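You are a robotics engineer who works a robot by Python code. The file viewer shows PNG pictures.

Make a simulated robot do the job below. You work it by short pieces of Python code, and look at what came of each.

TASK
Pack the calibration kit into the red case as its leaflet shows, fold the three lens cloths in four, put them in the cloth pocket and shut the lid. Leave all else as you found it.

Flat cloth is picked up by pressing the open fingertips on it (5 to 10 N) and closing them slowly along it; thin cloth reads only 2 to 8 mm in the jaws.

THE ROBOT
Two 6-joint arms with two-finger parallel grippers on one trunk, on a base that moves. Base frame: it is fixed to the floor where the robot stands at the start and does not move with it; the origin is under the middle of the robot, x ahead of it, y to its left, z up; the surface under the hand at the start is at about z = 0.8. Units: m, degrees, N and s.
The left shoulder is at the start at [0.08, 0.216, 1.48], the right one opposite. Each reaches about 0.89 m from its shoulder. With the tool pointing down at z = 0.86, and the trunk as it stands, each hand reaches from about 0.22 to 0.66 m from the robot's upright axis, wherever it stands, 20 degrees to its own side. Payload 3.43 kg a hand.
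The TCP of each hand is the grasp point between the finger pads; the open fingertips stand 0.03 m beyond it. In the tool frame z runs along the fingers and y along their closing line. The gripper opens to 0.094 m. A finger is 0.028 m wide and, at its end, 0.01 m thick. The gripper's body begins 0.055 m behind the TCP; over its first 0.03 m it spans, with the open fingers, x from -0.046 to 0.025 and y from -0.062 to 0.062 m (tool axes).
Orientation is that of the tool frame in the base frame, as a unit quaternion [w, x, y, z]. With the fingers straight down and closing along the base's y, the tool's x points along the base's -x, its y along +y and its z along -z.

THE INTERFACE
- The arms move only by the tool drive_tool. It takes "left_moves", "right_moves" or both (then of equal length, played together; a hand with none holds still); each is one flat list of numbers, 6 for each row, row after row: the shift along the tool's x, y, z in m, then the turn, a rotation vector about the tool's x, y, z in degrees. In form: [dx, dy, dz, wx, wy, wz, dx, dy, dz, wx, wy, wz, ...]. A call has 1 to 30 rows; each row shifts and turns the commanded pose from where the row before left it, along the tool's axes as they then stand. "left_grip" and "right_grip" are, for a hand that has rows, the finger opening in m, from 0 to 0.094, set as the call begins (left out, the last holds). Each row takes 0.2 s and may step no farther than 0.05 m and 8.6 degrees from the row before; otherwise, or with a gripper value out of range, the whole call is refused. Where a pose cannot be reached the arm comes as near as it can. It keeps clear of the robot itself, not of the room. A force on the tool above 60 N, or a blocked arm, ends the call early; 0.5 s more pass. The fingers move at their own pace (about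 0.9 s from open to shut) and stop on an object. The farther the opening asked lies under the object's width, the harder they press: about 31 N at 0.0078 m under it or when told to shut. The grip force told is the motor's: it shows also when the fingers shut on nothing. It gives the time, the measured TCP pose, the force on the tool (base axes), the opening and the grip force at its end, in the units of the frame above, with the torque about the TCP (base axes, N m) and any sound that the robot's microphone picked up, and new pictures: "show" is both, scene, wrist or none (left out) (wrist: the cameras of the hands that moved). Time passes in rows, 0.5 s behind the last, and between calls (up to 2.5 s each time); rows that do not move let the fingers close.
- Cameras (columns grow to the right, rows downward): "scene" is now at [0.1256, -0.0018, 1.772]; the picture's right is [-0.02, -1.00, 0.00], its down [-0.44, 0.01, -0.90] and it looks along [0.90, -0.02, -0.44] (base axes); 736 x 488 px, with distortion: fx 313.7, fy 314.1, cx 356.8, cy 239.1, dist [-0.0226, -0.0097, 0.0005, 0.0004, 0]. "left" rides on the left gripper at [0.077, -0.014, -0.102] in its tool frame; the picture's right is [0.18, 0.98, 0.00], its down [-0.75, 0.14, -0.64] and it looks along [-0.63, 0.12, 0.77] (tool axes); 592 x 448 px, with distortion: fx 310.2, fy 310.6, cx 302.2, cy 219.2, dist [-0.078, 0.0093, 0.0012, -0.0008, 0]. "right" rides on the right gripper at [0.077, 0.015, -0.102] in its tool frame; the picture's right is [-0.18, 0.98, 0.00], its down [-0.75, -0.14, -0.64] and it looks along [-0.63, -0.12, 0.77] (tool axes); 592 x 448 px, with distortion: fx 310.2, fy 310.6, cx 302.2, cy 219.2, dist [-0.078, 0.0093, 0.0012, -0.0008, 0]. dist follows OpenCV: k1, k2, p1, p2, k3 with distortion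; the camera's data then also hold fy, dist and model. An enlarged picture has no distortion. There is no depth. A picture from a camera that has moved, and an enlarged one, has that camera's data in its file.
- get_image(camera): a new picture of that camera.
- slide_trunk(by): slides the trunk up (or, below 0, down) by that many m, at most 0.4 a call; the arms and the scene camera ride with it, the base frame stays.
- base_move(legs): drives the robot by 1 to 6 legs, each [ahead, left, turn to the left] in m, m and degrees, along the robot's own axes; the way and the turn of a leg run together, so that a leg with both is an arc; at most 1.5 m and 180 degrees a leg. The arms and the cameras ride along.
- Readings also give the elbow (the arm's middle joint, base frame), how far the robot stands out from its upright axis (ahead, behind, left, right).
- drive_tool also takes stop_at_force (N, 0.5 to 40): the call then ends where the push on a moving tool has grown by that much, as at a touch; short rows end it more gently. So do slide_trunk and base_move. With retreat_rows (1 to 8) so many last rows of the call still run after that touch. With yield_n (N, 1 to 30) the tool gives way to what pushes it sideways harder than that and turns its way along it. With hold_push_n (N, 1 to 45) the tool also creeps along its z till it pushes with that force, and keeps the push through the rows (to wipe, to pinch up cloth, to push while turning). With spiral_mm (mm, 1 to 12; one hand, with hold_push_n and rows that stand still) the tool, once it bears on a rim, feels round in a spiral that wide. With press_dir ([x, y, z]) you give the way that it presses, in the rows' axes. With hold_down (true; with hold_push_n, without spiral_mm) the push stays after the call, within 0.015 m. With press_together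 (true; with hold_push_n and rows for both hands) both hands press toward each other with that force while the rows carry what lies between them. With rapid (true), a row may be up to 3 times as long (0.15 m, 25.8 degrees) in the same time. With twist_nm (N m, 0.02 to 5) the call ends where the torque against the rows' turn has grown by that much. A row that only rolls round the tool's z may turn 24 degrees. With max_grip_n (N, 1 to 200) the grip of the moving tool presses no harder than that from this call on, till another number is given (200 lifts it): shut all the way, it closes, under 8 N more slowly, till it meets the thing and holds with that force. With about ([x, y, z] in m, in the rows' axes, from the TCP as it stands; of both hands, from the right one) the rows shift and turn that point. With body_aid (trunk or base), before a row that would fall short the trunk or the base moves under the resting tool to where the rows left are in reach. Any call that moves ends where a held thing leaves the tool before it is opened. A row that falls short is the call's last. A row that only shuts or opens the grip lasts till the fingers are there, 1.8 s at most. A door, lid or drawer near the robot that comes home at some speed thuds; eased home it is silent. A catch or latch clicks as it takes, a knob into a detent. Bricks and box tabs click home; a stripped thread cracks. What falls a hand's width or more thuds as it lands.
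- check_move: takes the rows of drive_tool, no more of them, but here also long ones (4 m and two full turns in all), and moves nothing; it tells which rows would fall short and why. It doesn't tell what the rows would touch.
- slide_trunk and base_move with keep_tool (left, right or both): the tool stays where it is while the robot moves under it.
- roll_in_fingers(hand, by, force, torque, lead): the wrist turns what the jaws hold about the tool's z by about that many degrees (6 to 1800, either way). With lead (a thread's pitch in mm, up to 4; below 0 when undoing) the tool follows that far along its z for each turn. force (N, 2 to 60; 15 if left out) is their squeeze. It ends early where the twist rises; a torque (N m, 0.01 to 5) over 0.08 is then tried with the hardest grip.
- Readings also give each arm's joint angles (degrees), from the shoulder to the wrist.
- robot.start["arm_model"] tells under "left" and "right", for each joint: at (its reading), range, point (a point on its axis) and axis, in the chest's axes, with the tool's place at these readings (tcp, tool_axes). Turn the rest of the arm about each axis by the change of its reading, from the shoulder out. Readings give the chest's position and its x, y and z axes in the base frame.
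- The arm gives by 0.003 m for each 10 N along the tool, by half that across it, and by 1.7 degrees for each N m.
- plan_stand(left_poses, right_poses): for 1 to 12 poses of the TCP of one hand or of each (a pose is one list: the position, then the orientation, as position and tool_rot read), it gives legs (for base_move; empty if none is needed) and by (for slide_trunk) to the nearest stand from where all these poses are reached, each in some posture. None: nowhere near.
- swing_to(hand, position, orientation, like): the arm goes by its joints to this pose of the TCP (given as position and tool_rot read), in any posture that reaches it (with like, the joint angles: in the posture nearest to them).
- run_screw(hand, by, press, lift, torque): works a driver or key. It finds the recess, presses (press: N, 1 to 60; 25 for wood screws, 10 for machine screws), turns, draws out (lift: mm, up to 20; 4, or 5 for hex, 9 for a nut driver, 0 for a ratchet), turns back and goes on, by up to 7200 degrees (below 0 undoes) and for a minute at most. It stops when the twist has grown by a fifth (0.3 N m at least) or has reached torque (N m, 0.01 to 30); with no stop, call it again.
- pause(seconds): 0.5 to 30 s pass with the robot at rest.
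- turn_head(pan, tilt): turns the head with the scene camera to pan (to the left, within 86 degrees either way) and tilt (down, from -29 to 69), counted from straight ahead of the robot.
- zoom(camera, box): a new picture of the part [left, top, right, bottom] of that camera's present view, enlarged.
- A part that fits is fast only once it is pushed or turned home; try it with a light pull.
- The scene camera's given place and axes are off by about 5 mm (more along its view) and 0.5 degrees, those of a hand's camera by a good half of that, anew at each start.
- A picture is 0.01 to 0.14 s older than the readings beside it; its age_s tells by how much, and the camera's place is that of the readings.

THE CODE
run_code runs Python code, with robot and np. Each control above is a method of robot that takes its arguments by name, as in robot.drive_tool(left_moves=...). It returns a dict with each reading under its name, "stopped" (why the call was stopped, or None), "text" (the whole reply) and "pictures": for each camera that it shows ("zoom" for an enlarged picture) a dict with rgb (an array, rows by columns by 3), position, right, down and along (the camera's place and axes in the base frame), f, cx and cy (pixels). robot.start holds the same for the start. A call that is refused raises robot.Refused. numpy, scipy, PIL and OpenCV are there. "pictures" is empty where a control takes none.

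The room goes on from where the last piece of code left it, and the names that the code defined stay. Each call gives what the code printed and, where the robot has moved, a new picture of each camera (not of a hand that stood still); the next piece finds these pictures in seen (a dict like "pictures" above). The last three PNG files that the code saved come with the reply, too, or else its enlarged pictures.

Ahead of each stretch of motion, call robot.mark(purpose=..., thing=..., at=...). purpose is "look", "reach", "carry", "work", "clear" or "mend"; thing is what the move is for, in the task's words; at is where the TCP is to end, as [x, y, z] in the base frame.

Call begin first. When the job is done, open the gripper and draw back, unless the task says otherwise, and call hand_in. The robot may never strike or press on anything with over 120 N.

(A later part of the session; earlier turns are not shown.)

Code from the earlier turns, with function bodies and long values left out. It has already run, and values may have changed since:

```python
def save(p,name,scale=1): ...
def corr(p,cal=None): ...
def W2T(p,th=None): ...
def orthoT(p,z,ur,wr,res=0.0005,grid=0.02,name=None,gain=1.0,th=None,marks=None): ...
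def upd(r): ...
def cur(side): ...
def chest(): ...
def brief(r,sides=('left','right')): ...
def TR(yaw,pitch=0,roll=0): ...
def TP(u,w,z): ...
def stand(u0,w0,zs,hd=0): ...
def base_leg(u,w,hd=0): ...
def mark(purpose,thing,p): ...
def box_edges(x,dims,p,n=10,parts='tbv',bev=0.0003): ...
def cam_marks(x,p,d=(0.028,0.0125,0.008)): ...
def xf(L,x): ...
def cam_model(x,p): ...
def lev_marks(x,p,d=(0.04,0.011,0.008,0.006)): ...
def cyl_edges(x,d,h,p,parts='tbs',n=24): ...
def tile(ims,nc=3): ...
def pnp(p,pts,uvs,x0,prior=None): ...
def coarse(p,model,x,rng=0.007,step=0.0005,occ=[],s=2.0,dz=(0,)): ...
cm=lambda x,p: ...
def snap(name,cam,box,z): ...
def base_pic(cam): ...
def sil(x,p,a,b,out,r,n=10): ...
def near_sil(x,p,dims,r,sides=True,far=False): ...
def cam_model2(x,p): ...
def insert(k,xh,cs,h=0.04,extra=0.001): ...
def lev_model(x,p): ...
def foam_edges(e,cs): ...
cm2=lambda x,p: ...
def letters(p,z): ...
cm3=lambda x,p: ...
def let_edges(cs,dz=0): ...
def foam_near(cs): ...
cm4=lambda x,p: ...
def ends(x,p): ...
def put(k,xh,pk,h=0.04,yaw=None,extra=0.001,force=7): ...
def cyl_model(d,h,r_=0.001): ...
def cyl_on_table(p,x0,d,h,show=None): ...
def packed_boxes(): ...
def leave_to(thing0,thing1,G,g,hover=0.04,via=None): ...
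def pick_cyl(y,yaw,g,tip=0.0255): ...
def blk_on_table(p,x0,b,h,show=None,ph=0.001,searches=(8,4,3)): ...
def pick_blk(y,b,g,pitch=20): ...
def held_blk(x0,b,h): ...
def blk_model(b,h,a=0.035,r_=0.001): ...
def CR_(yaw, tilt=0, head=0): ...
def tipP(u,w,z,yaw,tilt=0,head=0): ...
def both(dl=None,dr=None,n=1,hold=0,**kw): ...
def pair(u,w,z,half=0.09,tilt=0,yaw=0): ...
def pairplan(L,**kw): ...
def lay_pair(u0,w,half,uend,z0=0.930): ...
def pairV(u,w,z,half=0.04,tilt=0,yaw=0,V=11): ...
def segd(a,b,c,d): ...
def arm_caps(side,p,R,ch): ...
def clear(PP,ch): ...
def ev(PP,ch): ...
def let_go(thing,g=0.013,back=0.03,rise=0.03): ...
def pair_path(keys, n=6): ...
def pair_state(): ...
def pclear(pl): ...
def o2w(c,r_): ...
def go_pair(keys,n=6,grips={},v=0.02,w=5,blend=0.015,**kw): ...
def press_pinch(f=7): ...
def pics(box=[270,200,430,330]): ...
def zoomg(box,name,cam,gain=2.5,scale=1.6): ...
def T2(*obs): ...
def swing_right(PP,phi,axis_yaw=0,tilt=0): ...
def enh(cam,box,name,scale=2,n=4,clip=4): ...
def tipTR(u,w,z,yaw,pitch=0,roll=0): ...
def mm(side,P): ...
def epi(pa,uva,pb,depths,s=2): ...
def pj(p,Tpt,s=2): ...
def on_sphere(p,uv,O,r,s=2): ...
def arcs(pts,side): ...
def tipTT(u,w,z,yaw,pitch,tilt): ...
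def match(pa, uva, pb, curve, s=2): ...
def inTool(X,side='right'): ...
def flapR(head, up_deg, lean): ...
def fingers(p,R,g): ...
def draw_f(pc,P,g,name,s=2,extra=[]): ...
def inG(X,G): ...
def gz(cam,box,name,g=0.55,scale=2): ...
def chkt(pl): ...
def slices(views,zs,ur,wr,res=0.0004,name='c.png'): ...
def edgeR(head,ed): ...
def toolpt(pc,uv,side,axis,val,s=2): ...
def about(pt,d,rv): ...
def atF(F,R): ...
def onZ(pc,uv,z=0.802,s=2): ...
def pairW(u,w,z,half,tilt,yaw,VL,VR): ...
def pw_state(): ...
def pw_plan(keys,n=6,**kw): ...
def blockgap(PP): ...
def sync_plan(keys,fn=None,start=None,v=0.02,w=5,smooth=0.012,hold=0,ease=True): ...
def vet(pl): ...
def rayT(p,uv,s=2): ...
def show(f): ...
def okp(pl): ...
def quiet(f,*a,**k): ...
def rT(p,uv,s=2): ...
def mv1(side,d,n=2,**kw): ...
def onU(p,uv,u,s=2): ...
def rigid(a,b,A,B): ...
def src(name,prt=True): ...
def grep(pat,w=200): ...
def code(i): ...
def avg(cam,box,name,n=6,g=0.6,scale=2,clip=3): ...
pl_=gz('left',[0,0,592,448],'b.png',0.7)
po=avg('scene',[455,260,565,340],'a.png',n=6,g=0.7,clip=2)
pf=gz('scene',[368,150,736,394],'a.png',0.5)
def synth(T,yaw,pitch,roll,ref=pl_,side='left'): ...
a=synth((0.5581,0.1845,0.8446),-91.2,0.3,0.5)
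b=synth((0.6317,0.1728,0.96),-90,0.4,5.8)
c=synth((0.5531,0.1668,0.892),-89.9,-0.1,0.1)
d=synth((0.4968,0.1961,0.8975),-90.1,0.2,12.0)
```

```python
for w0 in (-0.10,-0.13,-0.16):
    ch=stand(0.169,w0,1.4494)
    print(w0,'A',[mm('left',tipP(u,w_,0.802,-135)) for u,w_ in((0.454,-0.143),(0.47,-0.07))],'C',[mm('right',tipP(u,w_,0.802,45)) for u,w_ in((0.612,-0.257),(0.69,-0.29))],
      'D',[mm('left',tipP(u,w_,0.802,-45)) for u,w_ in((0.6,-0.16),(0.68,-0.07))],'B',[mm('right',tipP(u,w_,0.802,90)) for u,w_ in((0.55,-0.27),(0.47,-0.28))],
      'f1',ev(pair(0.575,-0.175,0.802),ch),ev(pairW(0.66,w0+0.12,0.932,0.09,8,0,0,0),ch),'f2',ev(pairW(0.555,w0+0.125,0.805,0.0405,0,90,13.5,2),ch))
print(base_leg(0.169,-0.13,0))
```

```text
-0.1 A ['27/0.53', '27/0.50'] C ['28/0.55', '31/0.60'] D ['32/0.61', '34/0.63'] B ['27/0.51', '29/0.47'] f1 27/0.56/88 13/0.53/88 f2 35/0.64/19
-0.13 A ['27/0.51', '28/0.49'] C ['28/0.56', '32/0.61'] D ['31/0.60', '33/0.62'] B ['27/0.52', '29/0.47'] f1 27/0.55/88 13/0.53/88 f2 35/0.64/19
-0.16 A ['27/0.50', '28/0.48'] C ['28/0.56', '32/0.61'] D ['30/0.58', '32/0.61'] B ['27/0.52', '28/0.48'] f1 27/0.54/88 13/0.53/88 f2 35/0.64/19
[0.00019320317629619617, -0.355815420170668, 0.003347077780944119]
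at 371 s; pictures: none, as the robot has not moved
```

```python
mark('reach','orange lens cloth',tipP(0.612,-0.257,0.82,45)[0])
r=upd(robot.base_move(legs=[base_leg(0.169,-0.12,0)]))
brief(r); print(W2T(chest()[0]))
po=avg('scene',[325,245,445,350],'a.png',n=4,g=0.7,clip=2)
pl_=gz('left',[0,0,592,448],'b.png',0.7)
pr_=gz('right',[0,0,592,448],'c.png',0.7)
```

```text
t 373.8 stopped: None
left T [ 0.7074 -0.0676  0.9218] yaw -89.9 pitch 1.9 roll 27.8 F [-1.5, 0.0, 0.0] Tq [0.11, -0.05, -0.08] w 0.0143 gf 0.1 q [-23.6, 6.4, 0.0, 92.1, -9.3, -72.3, -66.1]
right T [ 0.7083 -0.1668  0.9207] yaw 90.1 pitch 12.0 roll -28.0 F [1.0, -0.8, -1.7] Tq [0.15, 0.14, 0.14] w 0.0136 gf 0.1 q [-17.8, 4.4, 0.0, 93.3, 5.4, -67.1, -76.5]
base [0.1311, -0.155, -14.9] chest [0.1336, -0.1558, 1.4494] out [0.57, 0.38, 0.35, 0.35]
[ 0.169  -0.1165  1.4494]
at 374 s; pictures: scene, right, left, a.png, b.png, c.png
```

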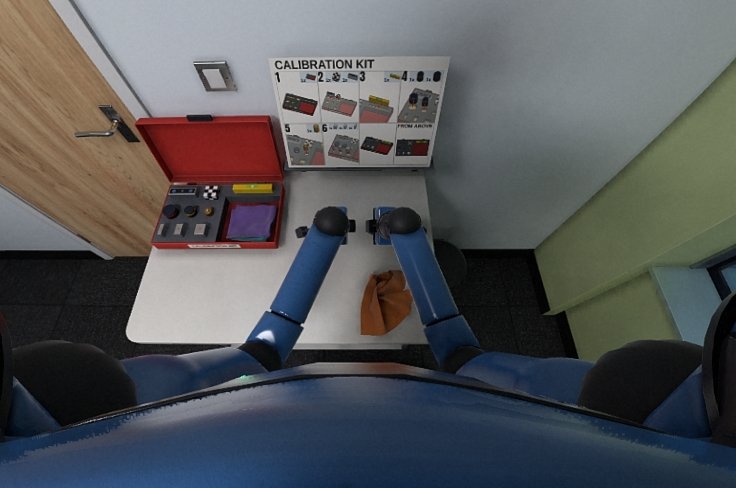

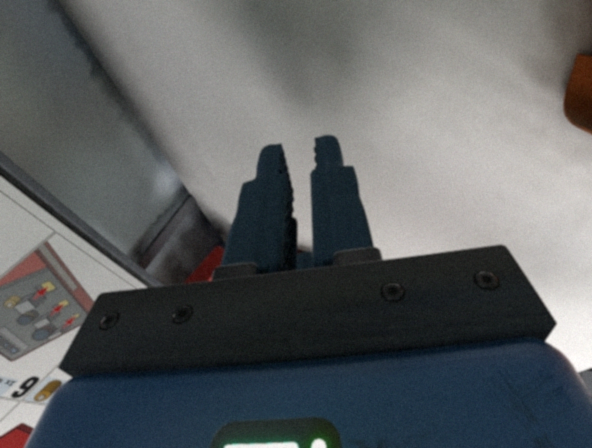

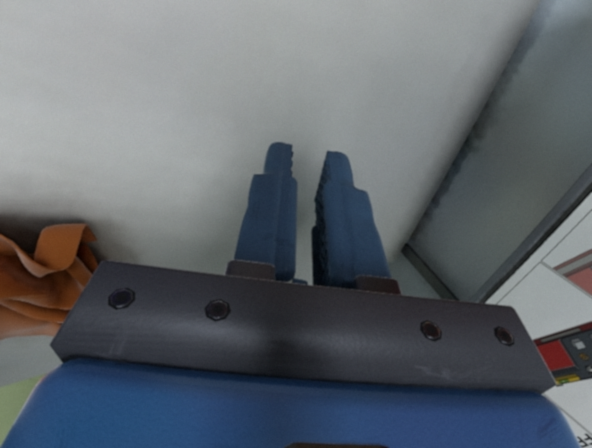

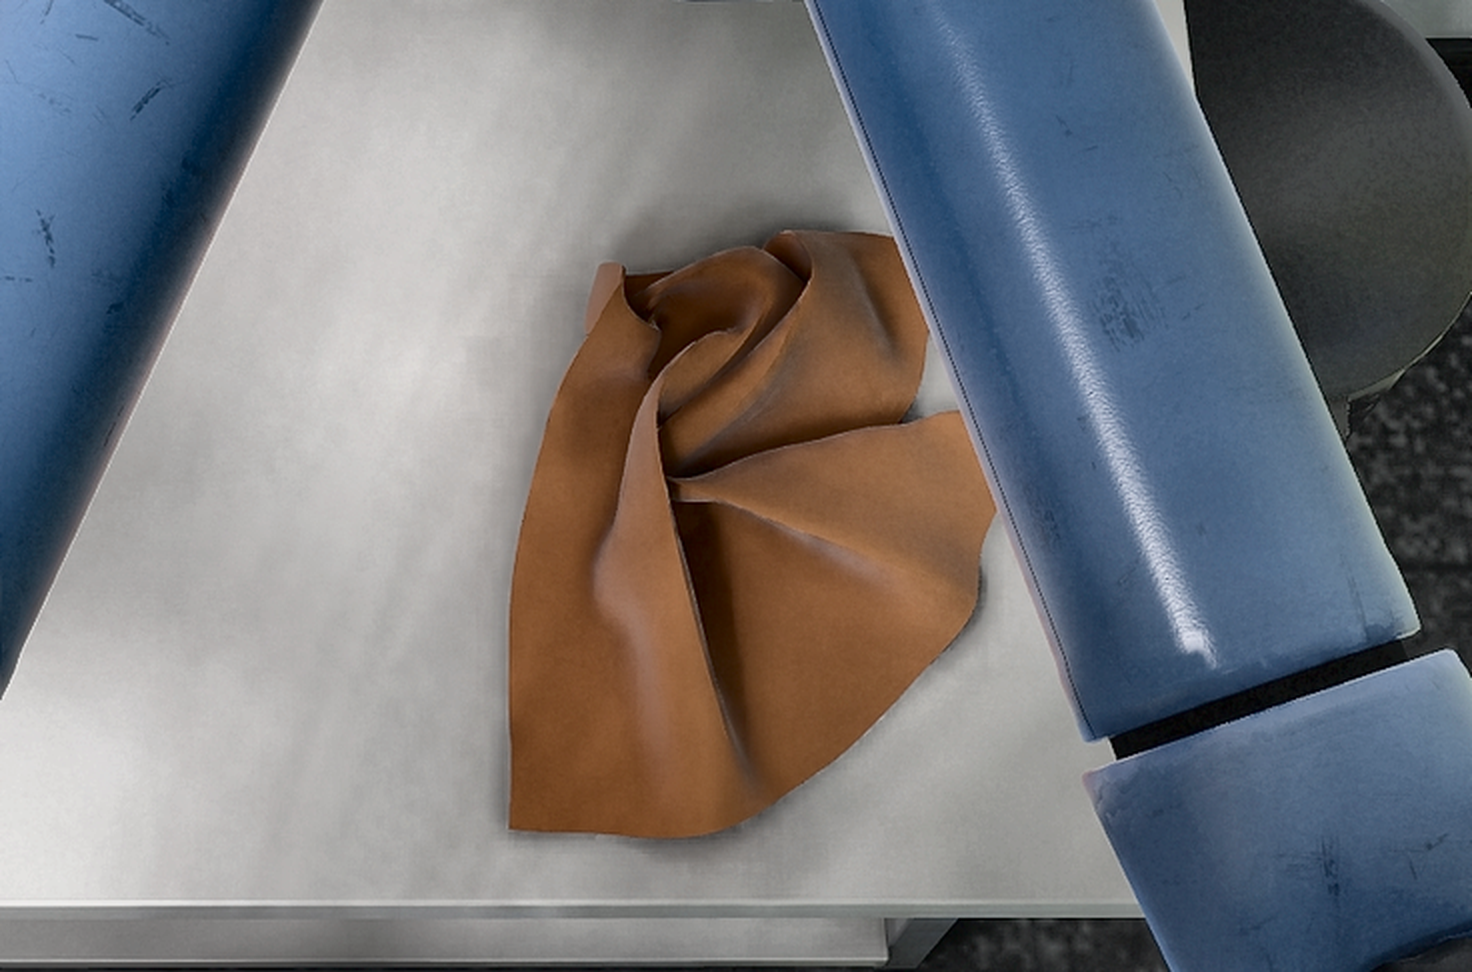

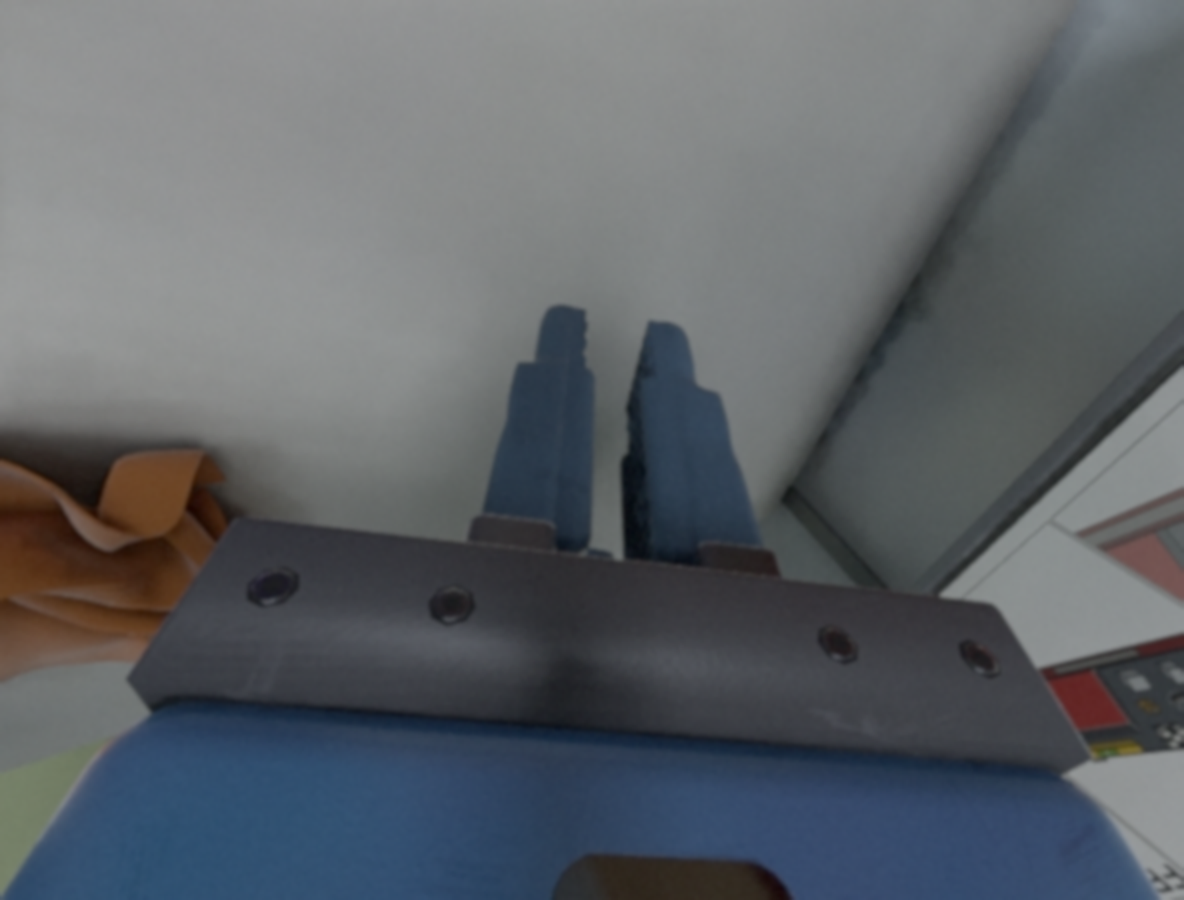

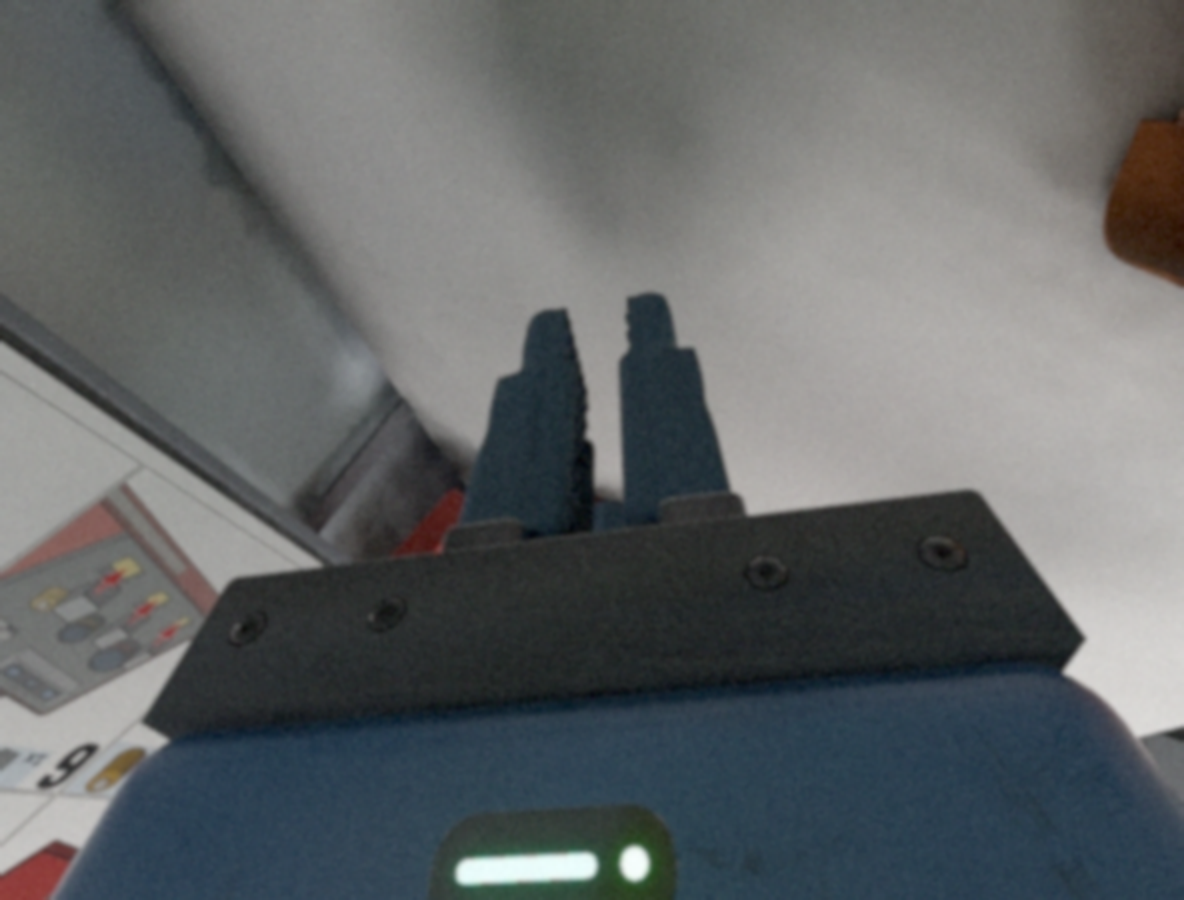

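```python
ch=chest()
for n in ['pair','pairV','pairW','tipP','sync_plan','press_pinch','let_go','run','both','mv1','plan','okp','orthoT','gz','avg','onZ','T2','pj','mark','close']:
    try:
        r=src(n)
        if r is not None: print(r)
    except Exception as e: print(n,'ERR',e)
```

```text
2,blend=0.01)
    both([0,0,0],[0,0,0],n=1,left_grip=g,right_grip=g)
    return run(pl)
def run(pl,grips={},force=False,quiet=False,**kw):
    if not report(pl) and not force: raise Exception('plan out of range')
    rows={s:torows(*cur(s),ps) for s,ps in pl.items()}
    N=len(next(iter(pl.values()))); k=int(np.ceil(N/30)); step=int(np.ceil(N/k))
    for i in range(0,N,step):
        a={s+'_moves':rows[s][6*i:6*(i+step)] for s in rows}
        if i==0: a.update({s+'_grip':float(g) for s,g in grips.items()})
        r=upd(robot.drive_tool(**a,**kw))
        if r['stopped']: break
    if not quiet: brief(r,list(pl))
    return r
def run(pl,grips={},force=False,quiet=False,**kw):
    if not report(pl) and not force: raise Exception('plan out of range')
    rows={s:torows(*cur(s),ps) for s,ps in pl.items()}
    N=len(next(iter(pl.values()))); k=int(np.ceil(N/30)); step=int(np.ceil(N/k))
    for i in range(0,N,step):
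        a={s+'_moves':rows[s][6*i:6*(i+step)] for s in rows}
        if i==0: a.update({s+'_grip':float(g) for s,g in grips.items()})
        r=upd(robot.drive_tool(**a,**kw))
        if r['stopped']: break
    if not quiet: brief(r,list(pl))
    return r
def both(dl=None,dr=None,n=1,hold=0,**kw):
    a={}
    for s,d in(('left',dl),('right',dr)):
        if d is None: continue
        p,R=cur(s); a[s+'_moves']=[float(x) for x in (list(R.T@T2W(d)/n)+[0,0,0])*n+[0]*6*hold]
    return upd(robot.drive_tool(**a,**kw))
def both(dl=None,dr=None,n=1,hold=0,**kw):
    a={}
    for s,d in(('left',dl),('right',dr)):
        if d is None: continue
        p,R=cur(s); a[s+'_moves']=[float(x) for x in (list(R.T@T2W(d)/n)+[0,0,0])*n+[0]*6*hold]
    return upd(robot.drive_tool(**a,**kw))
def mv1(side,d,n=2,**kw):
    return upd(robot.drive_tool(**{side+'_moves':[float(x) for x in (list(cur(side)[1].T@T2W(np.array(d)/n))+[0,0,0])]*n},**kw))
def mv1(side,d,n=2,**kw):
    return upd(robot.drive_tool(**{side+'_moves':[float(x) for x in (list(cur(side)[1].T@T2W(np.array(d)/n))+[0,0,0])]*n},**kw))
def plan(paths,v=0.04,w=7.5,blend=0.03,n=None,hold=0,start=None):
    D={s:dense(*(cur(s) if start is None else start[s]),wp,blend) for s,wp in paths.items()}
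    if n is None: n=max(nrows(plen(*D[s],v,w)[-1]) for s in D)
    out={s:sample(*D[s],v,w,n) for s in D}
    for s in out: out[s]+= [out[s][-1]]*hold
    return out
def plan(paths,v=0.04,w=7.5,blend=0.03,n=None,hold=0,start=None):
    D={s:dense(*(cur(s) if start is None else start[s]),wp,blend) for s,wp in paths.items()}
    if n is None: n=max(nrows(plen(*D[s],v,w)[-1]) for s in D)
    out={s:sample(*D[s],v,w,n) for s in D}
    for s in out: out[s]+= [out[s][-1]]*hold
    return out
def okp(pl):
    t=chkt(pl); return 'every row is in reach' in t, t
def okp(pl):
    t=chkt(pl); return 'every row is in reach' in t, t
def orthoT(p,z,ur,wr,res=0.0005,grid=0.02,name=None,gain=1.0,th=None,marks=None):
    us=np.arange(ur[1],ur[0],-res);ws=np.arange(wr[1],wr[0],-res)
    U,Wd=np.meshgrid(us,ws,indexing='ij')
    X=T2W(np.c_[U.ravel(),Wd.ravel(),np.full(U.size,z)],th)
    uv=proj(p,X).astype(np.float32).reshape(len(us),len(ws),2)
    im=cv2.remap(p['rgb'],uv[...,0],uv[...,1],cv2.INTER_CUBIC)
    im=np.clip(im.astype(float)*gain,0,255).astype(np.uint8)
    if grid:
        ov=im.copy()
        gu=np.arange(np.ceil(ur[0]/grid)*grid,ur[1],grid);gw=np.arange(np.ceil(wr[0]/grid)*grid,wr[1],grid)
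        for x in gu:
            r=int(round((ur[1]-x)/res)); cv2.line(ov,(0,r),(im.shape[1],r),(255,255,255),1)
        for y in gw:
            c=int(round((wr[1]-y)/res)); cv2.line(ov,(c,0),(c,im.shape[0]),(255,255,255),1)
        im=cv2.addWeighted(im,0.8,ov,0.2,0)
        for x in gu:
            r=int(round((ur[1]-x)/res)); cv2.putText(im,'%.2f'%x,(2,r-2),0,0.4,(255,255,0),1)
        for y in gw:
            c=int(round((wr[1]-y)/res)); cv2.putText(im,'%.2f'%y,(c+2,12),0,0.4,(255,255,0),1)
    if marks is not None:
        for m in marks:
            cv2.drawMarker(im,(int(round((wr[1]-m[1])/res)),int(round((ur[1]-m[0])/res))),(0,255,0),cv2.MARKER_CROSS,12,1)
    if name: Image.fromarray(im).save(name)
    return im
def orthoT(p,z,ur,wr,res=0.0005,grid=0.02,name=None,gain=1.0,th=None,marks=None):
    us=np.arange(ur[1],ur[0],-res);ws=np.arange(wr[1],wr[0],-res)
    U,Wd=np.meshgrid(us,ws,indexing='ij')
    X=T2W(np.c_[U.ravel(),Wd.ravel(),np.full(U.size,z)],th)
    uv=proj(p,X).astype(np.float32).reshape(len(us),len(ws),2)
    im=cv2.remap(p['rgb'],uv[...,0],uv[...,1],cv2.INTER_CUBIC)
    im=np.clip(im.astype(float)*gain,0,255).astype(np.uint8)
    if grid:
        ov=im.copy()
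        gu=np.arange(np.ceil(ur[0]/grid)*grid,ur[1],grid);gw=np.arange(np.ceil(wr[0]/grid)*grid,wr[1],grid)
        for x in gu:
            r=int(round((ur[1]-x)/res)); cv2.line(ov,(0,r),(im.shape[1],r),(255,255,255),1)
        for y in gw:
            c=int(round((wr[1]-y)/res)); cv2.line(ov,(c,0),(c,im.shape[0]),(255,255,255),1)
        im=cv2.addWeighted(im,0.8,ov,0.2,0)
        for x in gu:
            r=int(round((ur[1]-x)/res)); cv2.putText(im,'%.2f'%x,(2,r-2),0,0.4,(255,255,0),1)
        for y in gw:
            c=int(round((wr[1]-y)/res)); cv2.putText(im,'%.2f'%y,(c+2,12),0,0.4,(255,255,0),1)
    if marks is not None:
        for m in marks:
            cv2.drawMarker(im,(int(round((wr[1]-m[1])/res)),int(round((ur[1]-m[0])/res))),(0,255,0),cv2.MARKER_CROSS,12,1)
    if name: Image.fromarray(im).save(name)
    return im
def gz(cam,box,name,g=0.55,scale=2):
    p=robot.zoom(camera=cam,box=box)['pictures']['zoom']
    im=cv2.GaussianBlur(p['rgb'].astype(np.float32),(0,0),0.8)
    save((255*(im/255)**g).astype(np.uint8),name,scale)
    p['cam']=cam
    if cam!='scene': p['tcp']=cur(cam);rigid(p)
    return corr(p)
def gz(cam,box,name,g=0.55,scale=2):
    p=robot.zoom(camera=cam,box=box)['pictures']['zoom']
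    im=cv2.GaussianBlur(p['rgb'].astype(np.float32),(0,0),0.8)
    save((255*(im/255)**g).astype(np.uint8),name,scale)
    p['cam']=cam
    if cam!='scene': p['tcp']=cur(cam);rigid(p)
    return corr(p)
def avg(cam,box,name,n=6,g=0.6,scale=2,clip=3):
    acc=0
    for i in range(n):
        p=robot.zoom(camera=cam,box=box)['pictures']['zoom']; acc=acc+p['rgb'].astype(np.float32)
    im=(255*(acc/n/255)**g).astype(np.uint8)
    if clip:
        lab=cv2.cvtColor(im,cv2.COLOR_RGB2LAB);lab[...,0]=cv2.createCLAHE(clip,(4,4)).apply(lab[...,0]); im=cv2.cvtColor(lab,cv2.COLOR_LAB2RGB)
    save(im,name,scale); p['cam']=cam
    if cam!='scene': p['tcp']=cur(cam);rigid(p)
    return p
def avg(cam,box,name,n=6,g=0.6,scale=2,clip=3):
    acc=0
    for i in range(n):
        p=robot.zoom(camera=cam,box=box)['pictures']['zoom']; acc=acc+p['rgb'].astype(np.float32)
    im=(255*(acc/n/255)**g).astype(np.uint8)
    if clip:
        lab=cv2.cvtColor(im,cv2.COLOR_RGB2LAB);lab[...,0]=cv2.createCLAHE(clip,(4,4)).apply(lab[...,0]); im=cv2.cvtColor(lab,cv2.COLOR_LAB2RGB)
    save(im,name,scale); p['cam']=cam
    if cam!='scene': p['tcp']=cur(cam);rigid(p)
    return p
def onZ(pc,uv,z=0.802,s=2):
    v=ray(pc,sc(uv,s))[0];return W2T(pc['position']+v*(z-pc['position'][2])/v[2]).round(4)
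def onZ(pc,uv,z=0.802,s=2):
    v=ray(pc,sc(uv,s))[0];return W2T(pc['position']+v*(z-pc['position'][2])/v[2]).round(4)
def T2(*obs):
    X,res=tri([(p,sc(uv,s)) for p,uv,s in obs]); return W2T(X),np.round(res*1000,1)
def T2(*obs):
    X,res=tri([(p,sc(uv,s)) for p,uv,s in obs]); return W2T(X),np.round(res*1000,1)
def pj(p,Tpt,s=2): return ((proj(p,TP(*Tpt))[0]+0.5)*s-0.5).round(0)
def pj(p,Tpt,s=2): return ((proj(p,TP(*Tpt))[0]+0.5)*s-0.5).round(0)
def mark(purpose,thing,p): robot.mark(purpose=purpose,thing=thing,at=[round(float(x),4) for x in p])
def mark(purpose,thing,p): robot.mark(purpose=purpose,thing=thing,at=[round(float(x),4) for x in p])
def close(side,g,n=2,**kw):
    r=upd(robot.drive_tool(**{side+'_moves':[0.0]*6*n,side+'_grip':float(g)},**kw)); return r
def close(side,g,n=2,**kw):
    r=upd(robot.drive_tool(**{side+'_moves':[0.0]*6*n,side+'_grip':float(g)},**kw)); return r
at 374 s; pictures: none, as the robot has not moved
```

```python
import io,contextlib
def S(n):
    b=io.StringIO()
    with contextlib.redirect_stdout(b): r=src(n)
    t=b.getvalue() if b.getvalue() else r
    print(t)
for n in ['pair','pairV','pairW','tipP','tipTR','tipTT','sync_plan','press_pinch','let_go','pw_state','TR']:
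    try: S(n)
    except Exception as e: print(n,'ERR',e)
for s in ('left','right'): print(s,W2T(cur(s)[0]).round(4),cur(s)[1].round(2))
r=robot.get_image(camera='scene'); save(r['pictures']['scene']['rgb'],'sc.png',2)
```

```text
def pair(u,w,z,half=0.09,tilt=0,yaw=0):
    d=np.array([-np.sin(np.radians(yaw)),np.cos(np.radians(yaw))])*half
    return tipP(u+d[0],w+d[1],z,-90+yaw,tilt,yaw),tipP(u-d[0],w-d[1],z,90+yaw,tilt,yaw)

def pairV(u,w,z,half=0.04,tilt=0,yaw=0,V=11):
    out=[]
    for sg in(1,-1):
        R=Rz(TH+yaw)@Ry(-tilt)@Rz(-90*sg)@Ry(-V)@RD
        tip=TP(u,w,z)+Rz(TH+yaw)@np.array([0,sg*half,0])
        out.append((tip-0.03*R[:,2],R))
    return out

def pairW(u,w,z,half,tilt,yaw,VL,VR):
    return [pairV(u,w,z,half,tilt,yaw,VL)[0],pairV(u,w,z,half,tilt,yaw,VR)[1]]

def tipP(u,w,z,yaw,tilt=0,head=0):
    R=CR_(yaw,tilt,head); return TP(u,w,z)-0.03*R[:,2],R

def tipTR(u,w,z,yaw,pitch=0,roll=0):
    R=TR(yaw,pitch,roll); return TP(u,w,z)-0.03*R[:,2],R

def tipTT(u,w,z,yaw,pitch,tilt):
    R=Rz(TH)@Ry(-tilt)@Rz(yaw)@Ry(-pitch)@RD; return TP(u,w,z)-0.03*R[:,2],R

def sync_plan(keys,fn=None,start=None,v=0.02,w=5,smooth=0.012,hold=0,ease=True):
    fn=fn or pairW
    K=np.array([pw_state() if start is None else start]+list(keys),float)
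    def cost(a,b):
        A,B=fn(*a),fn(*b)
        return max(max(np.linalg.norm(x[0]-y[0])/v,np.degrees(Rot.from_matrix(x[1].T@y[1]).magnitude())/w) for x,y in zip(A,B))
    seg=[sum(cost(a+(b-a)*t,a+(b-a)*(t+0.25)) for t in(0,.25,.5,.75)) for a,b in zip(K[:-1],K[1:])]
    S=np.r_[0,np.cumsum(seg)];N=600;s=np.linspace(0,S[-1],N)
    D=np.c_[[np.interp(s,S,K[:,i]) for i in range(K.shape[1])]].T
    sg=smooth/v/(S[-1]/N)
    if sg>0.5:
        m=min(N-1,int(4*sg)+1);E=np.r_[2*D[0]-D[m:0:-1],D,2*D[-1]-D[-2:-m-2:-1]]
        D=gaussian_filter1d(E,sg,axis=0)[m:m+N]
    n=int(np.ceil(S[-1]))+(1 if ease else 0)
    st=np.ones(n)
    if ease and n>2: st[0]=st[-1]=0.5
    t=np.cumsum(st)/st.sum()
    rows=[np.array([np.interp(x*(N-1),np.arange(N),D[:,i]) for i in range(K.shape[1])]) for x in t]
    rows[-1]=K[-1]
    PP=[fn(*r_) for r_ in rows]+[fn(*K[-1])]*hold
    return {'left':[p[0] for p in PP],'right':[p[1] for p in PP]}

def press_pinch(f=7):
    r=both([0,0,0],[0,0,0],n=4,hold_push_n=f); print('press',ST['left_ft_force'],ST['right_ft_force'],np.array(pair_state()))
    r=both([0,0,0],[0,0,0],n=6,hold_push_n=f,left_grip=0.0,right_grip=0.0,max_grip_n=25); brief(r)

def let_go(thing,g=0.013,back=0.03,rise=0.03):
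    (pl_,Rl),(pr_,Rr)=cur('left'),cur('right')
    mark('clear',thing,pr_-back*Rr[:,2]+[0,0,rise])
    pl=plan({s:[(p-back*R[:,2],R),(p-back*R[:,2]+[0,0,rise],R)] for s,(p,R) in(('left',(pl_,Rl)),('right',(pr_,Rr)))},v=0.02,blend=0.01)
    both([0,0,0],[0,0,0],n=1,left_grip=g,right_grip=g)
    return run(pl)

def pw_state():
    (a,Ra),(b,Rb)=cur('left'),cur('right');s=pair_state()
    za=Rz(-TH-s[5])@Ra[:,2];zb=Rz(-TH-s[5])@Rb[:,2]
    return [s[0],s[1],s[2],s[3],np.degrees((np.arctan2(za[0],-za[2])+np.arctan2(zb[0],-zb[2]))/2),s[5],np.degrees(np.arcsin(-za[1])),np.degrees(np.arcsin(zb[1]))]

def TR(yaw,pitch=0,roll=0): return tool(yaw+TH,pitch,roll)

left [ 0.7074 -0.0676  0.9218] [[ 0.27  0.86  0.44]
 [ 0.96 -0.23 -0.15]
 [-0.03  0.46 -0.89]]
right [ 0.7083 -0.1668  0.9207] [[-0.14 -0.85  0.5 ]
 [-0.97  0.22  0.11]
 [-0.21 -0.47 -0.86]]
at 374 s; pictures: sc.png
```

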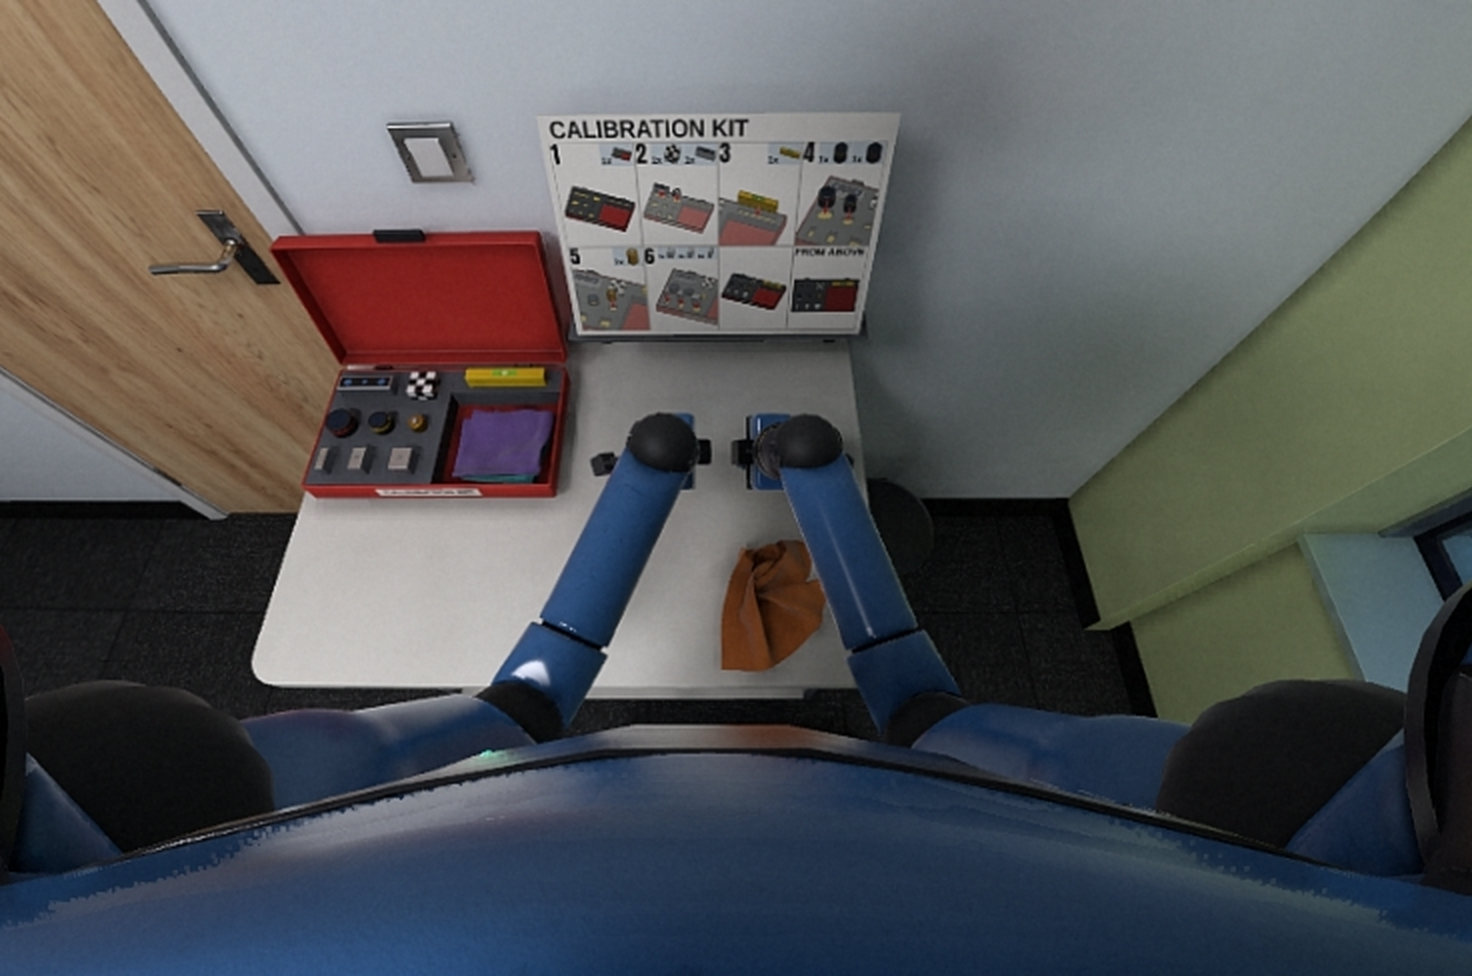

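```python
po=avg('scene',[340,258,440,342],'o1.png',n=8,g=0.6,scale=2,clip=2)
print(po['rgb'].shape)
orthoT(po,0.803,(0.40,0.68),(-0.34,-0.08),res=0.0003,name='o2.png',gain=1.6)
```

```text
(486, 736, 3)
at 374 s; pictures: o1.png, o2.png
```

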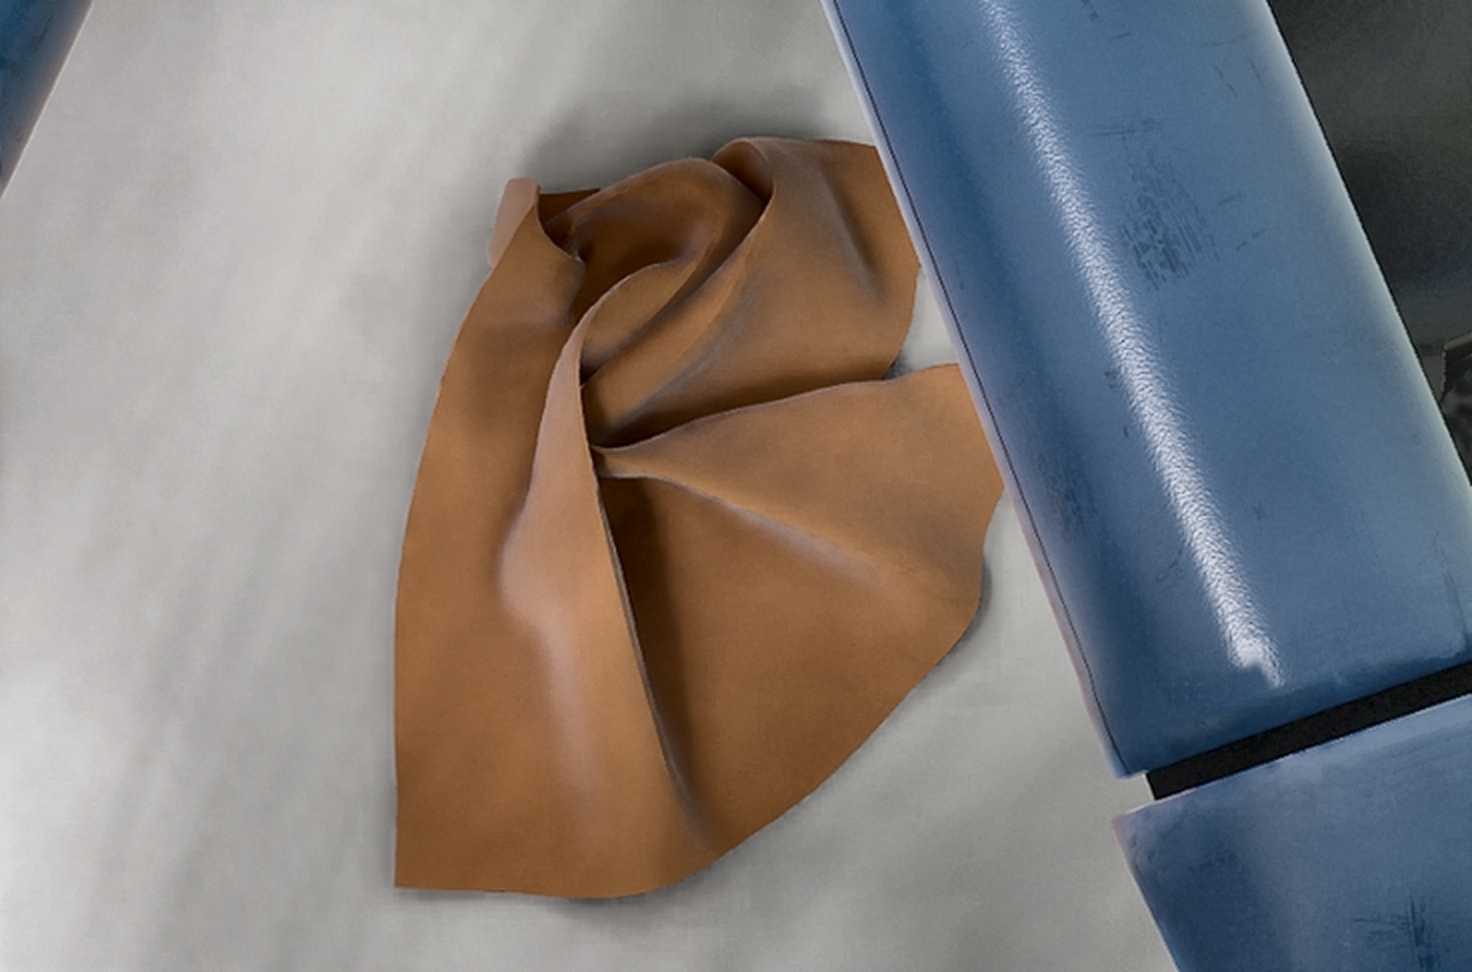

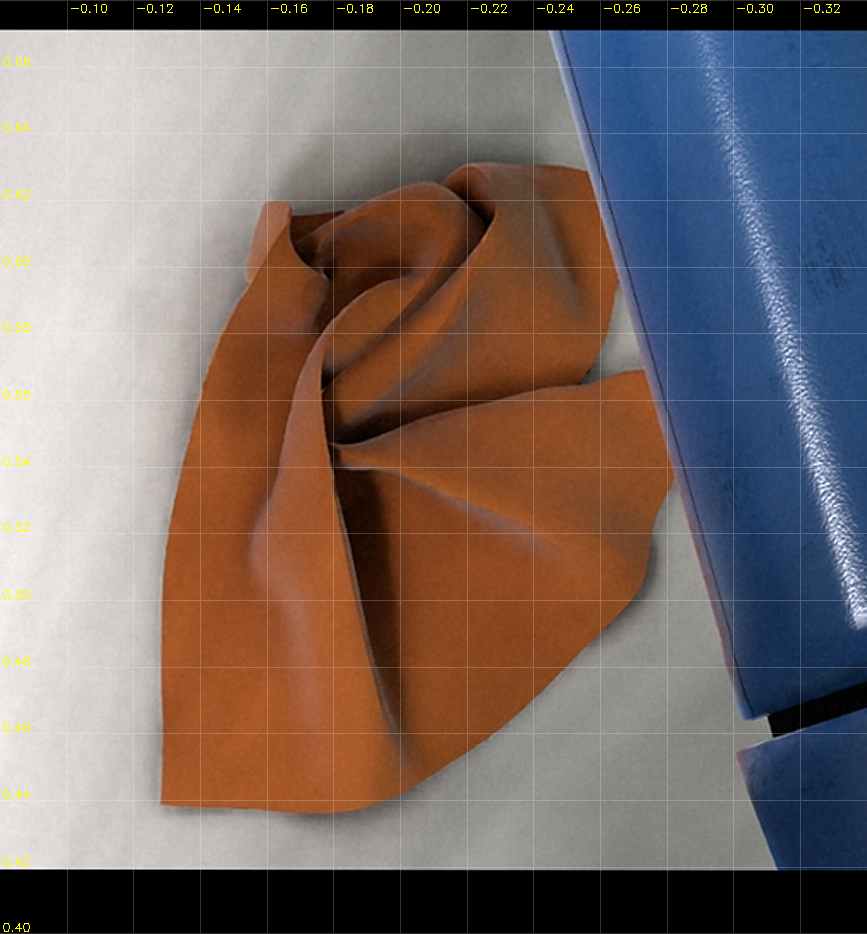

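```python
S('corr'); S('CR_'); S('pair_state'); S('brief'); S('report'); S('vet'); S('pclear'); S('blockgap'); S('ev')
for s in ('left','right'):
    r=robot.get_image(camera=s); save(r['pictures'][s]['rgb'],s+'.png',2)
```

```text
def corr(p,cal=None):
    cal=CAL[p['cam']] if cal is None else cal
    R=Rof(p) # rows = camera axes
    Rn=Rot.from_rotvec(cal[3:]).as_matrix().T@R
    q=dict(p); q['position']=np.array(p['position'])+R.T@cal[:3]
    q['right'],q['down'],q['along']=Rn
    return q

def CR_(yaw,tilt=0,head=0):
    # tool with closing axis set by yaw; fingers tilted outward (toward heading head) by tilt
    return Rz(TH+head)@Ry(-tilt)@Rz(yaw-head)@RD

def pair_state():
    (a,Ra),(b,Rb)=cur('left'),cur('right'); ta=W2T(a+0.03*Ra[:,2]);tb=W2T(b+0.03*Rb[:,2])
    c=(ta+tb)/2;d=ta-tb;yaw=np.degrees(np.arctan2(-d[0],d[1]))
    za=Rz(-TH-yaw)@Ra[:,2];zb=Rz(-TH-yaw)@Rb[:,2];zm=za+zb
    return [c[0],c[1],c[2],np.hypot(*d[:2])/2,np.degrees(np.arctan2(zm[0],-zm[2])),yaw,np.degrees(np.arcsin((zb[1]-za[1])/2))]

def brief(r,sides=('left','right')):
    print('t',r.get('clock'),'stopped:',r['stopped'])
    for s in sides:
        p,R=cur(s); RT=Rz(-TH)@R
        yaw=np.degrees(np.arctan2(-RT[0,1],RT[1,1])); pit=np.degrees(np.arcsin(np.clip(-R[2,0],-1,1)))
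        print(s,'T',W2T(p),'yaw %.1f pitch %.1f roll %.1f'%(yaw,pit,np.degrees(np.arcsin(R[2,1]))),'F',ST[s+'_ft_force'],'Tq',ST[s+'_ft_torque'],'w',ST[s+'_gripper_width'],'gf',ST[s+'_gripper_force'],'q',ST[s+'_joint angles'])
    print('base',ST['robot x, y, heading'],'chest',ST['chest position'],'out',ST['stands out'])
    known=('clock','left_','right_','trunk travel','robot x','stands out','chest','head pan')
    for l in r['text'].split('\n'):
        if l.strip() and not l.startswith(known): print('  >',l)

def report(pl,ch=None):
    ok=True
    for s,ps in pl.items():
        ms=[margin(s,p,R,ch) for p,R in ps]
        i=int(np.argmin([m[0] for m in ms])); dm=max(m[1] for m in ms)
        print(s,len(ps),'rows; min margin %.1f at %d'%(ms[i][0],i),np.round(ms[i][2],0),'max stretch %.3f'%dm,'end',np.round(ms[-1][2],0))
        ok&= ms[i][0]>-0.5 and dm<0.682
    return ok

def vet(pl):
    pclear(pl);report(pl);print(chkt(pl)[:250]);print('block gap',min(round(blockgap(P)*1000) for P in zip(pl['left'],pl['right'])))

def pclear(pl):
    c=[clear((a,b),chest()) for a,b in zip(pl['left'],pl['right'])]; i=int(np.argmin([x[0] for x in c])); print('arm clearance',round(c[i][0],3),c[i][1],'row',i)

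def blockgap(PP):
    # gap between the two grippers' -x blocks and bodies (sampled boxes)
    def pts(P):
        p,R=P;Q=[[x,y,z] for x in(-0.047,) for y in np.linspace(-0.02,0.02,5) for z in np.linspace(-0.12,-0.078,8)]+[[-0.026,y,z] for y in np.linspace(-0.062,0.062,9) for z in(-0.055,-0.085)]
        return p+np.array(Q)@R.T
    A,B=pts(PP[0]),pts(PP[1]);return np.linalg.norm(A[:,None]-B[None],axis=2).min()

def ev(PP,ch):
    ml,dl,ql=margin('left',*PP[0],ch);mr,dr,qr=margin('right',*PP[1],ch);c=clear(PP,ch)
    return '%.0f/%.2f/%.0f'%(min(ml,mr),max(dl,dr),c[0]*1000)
at 374 s; pictures: left.png, right.png
```

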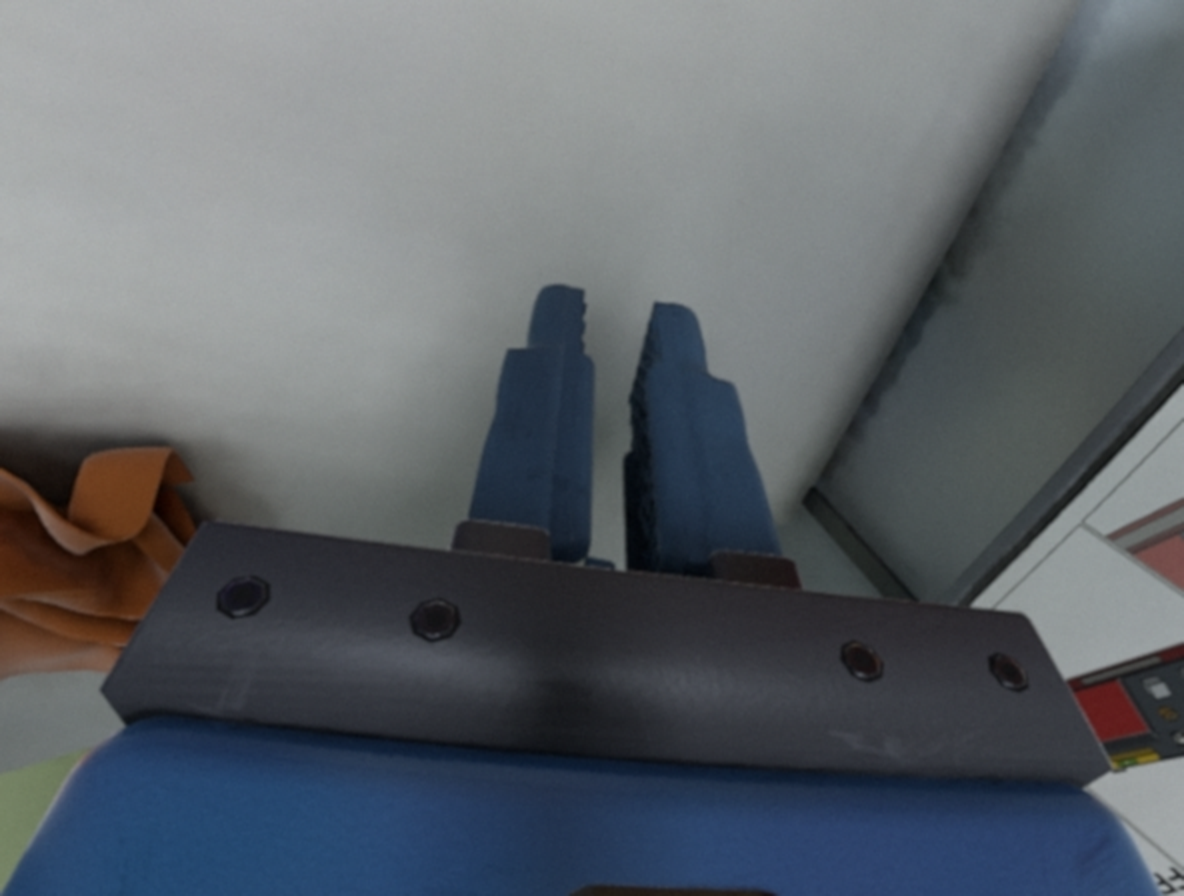

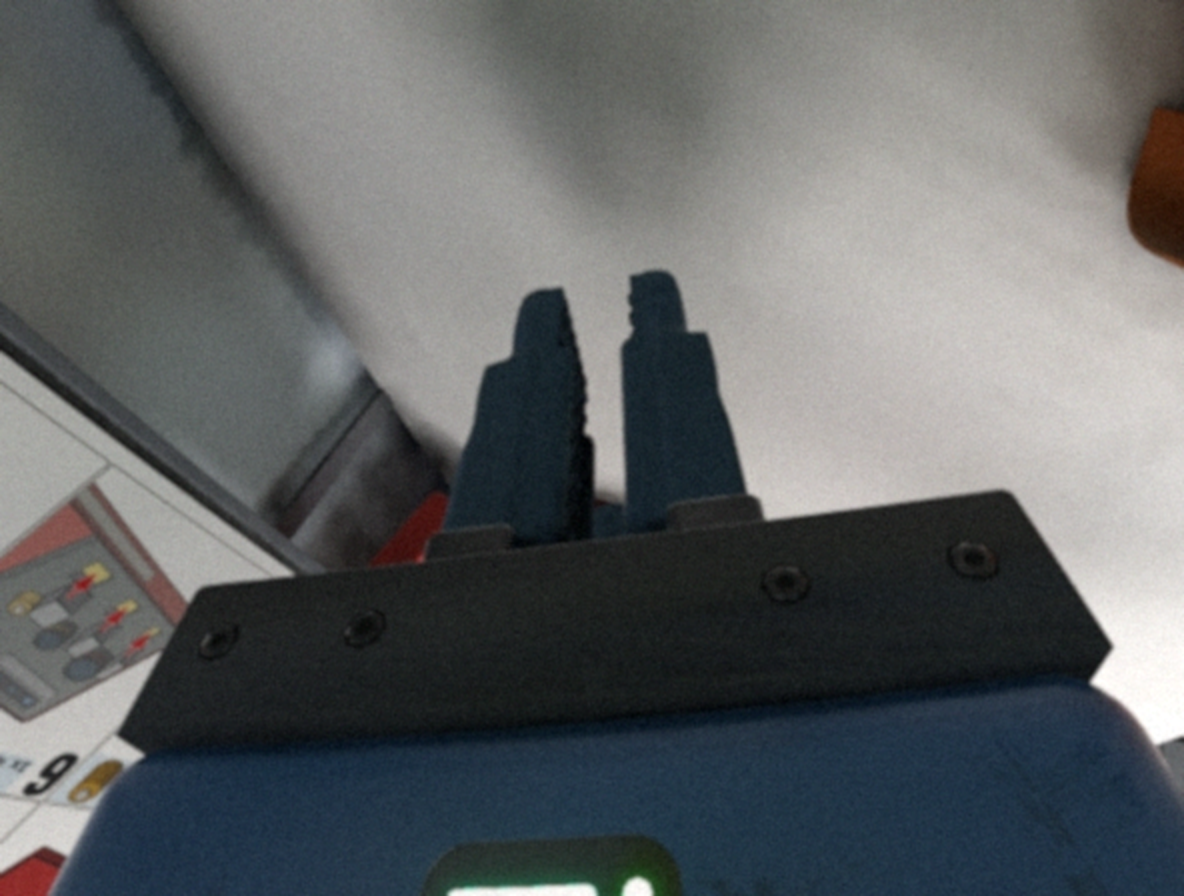

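```python
pL=corr(avg('left',[0,200,140,345],'l1.png',n=8,g=0.55,scale=2,clip=2))
pR=corr(avg('right',[500,30,592,150],'r1.png',n=8,g=0.55,scale=2,clip=2))
po=corr(po)
print(W2T(pL['position']),W2T(pR['position']))
```

```text
[0.6481 0.0138 1.0006] [ 0.6579 -0.2657  0.9857]
at 374 s; pictures: l1.png, r1.png
```

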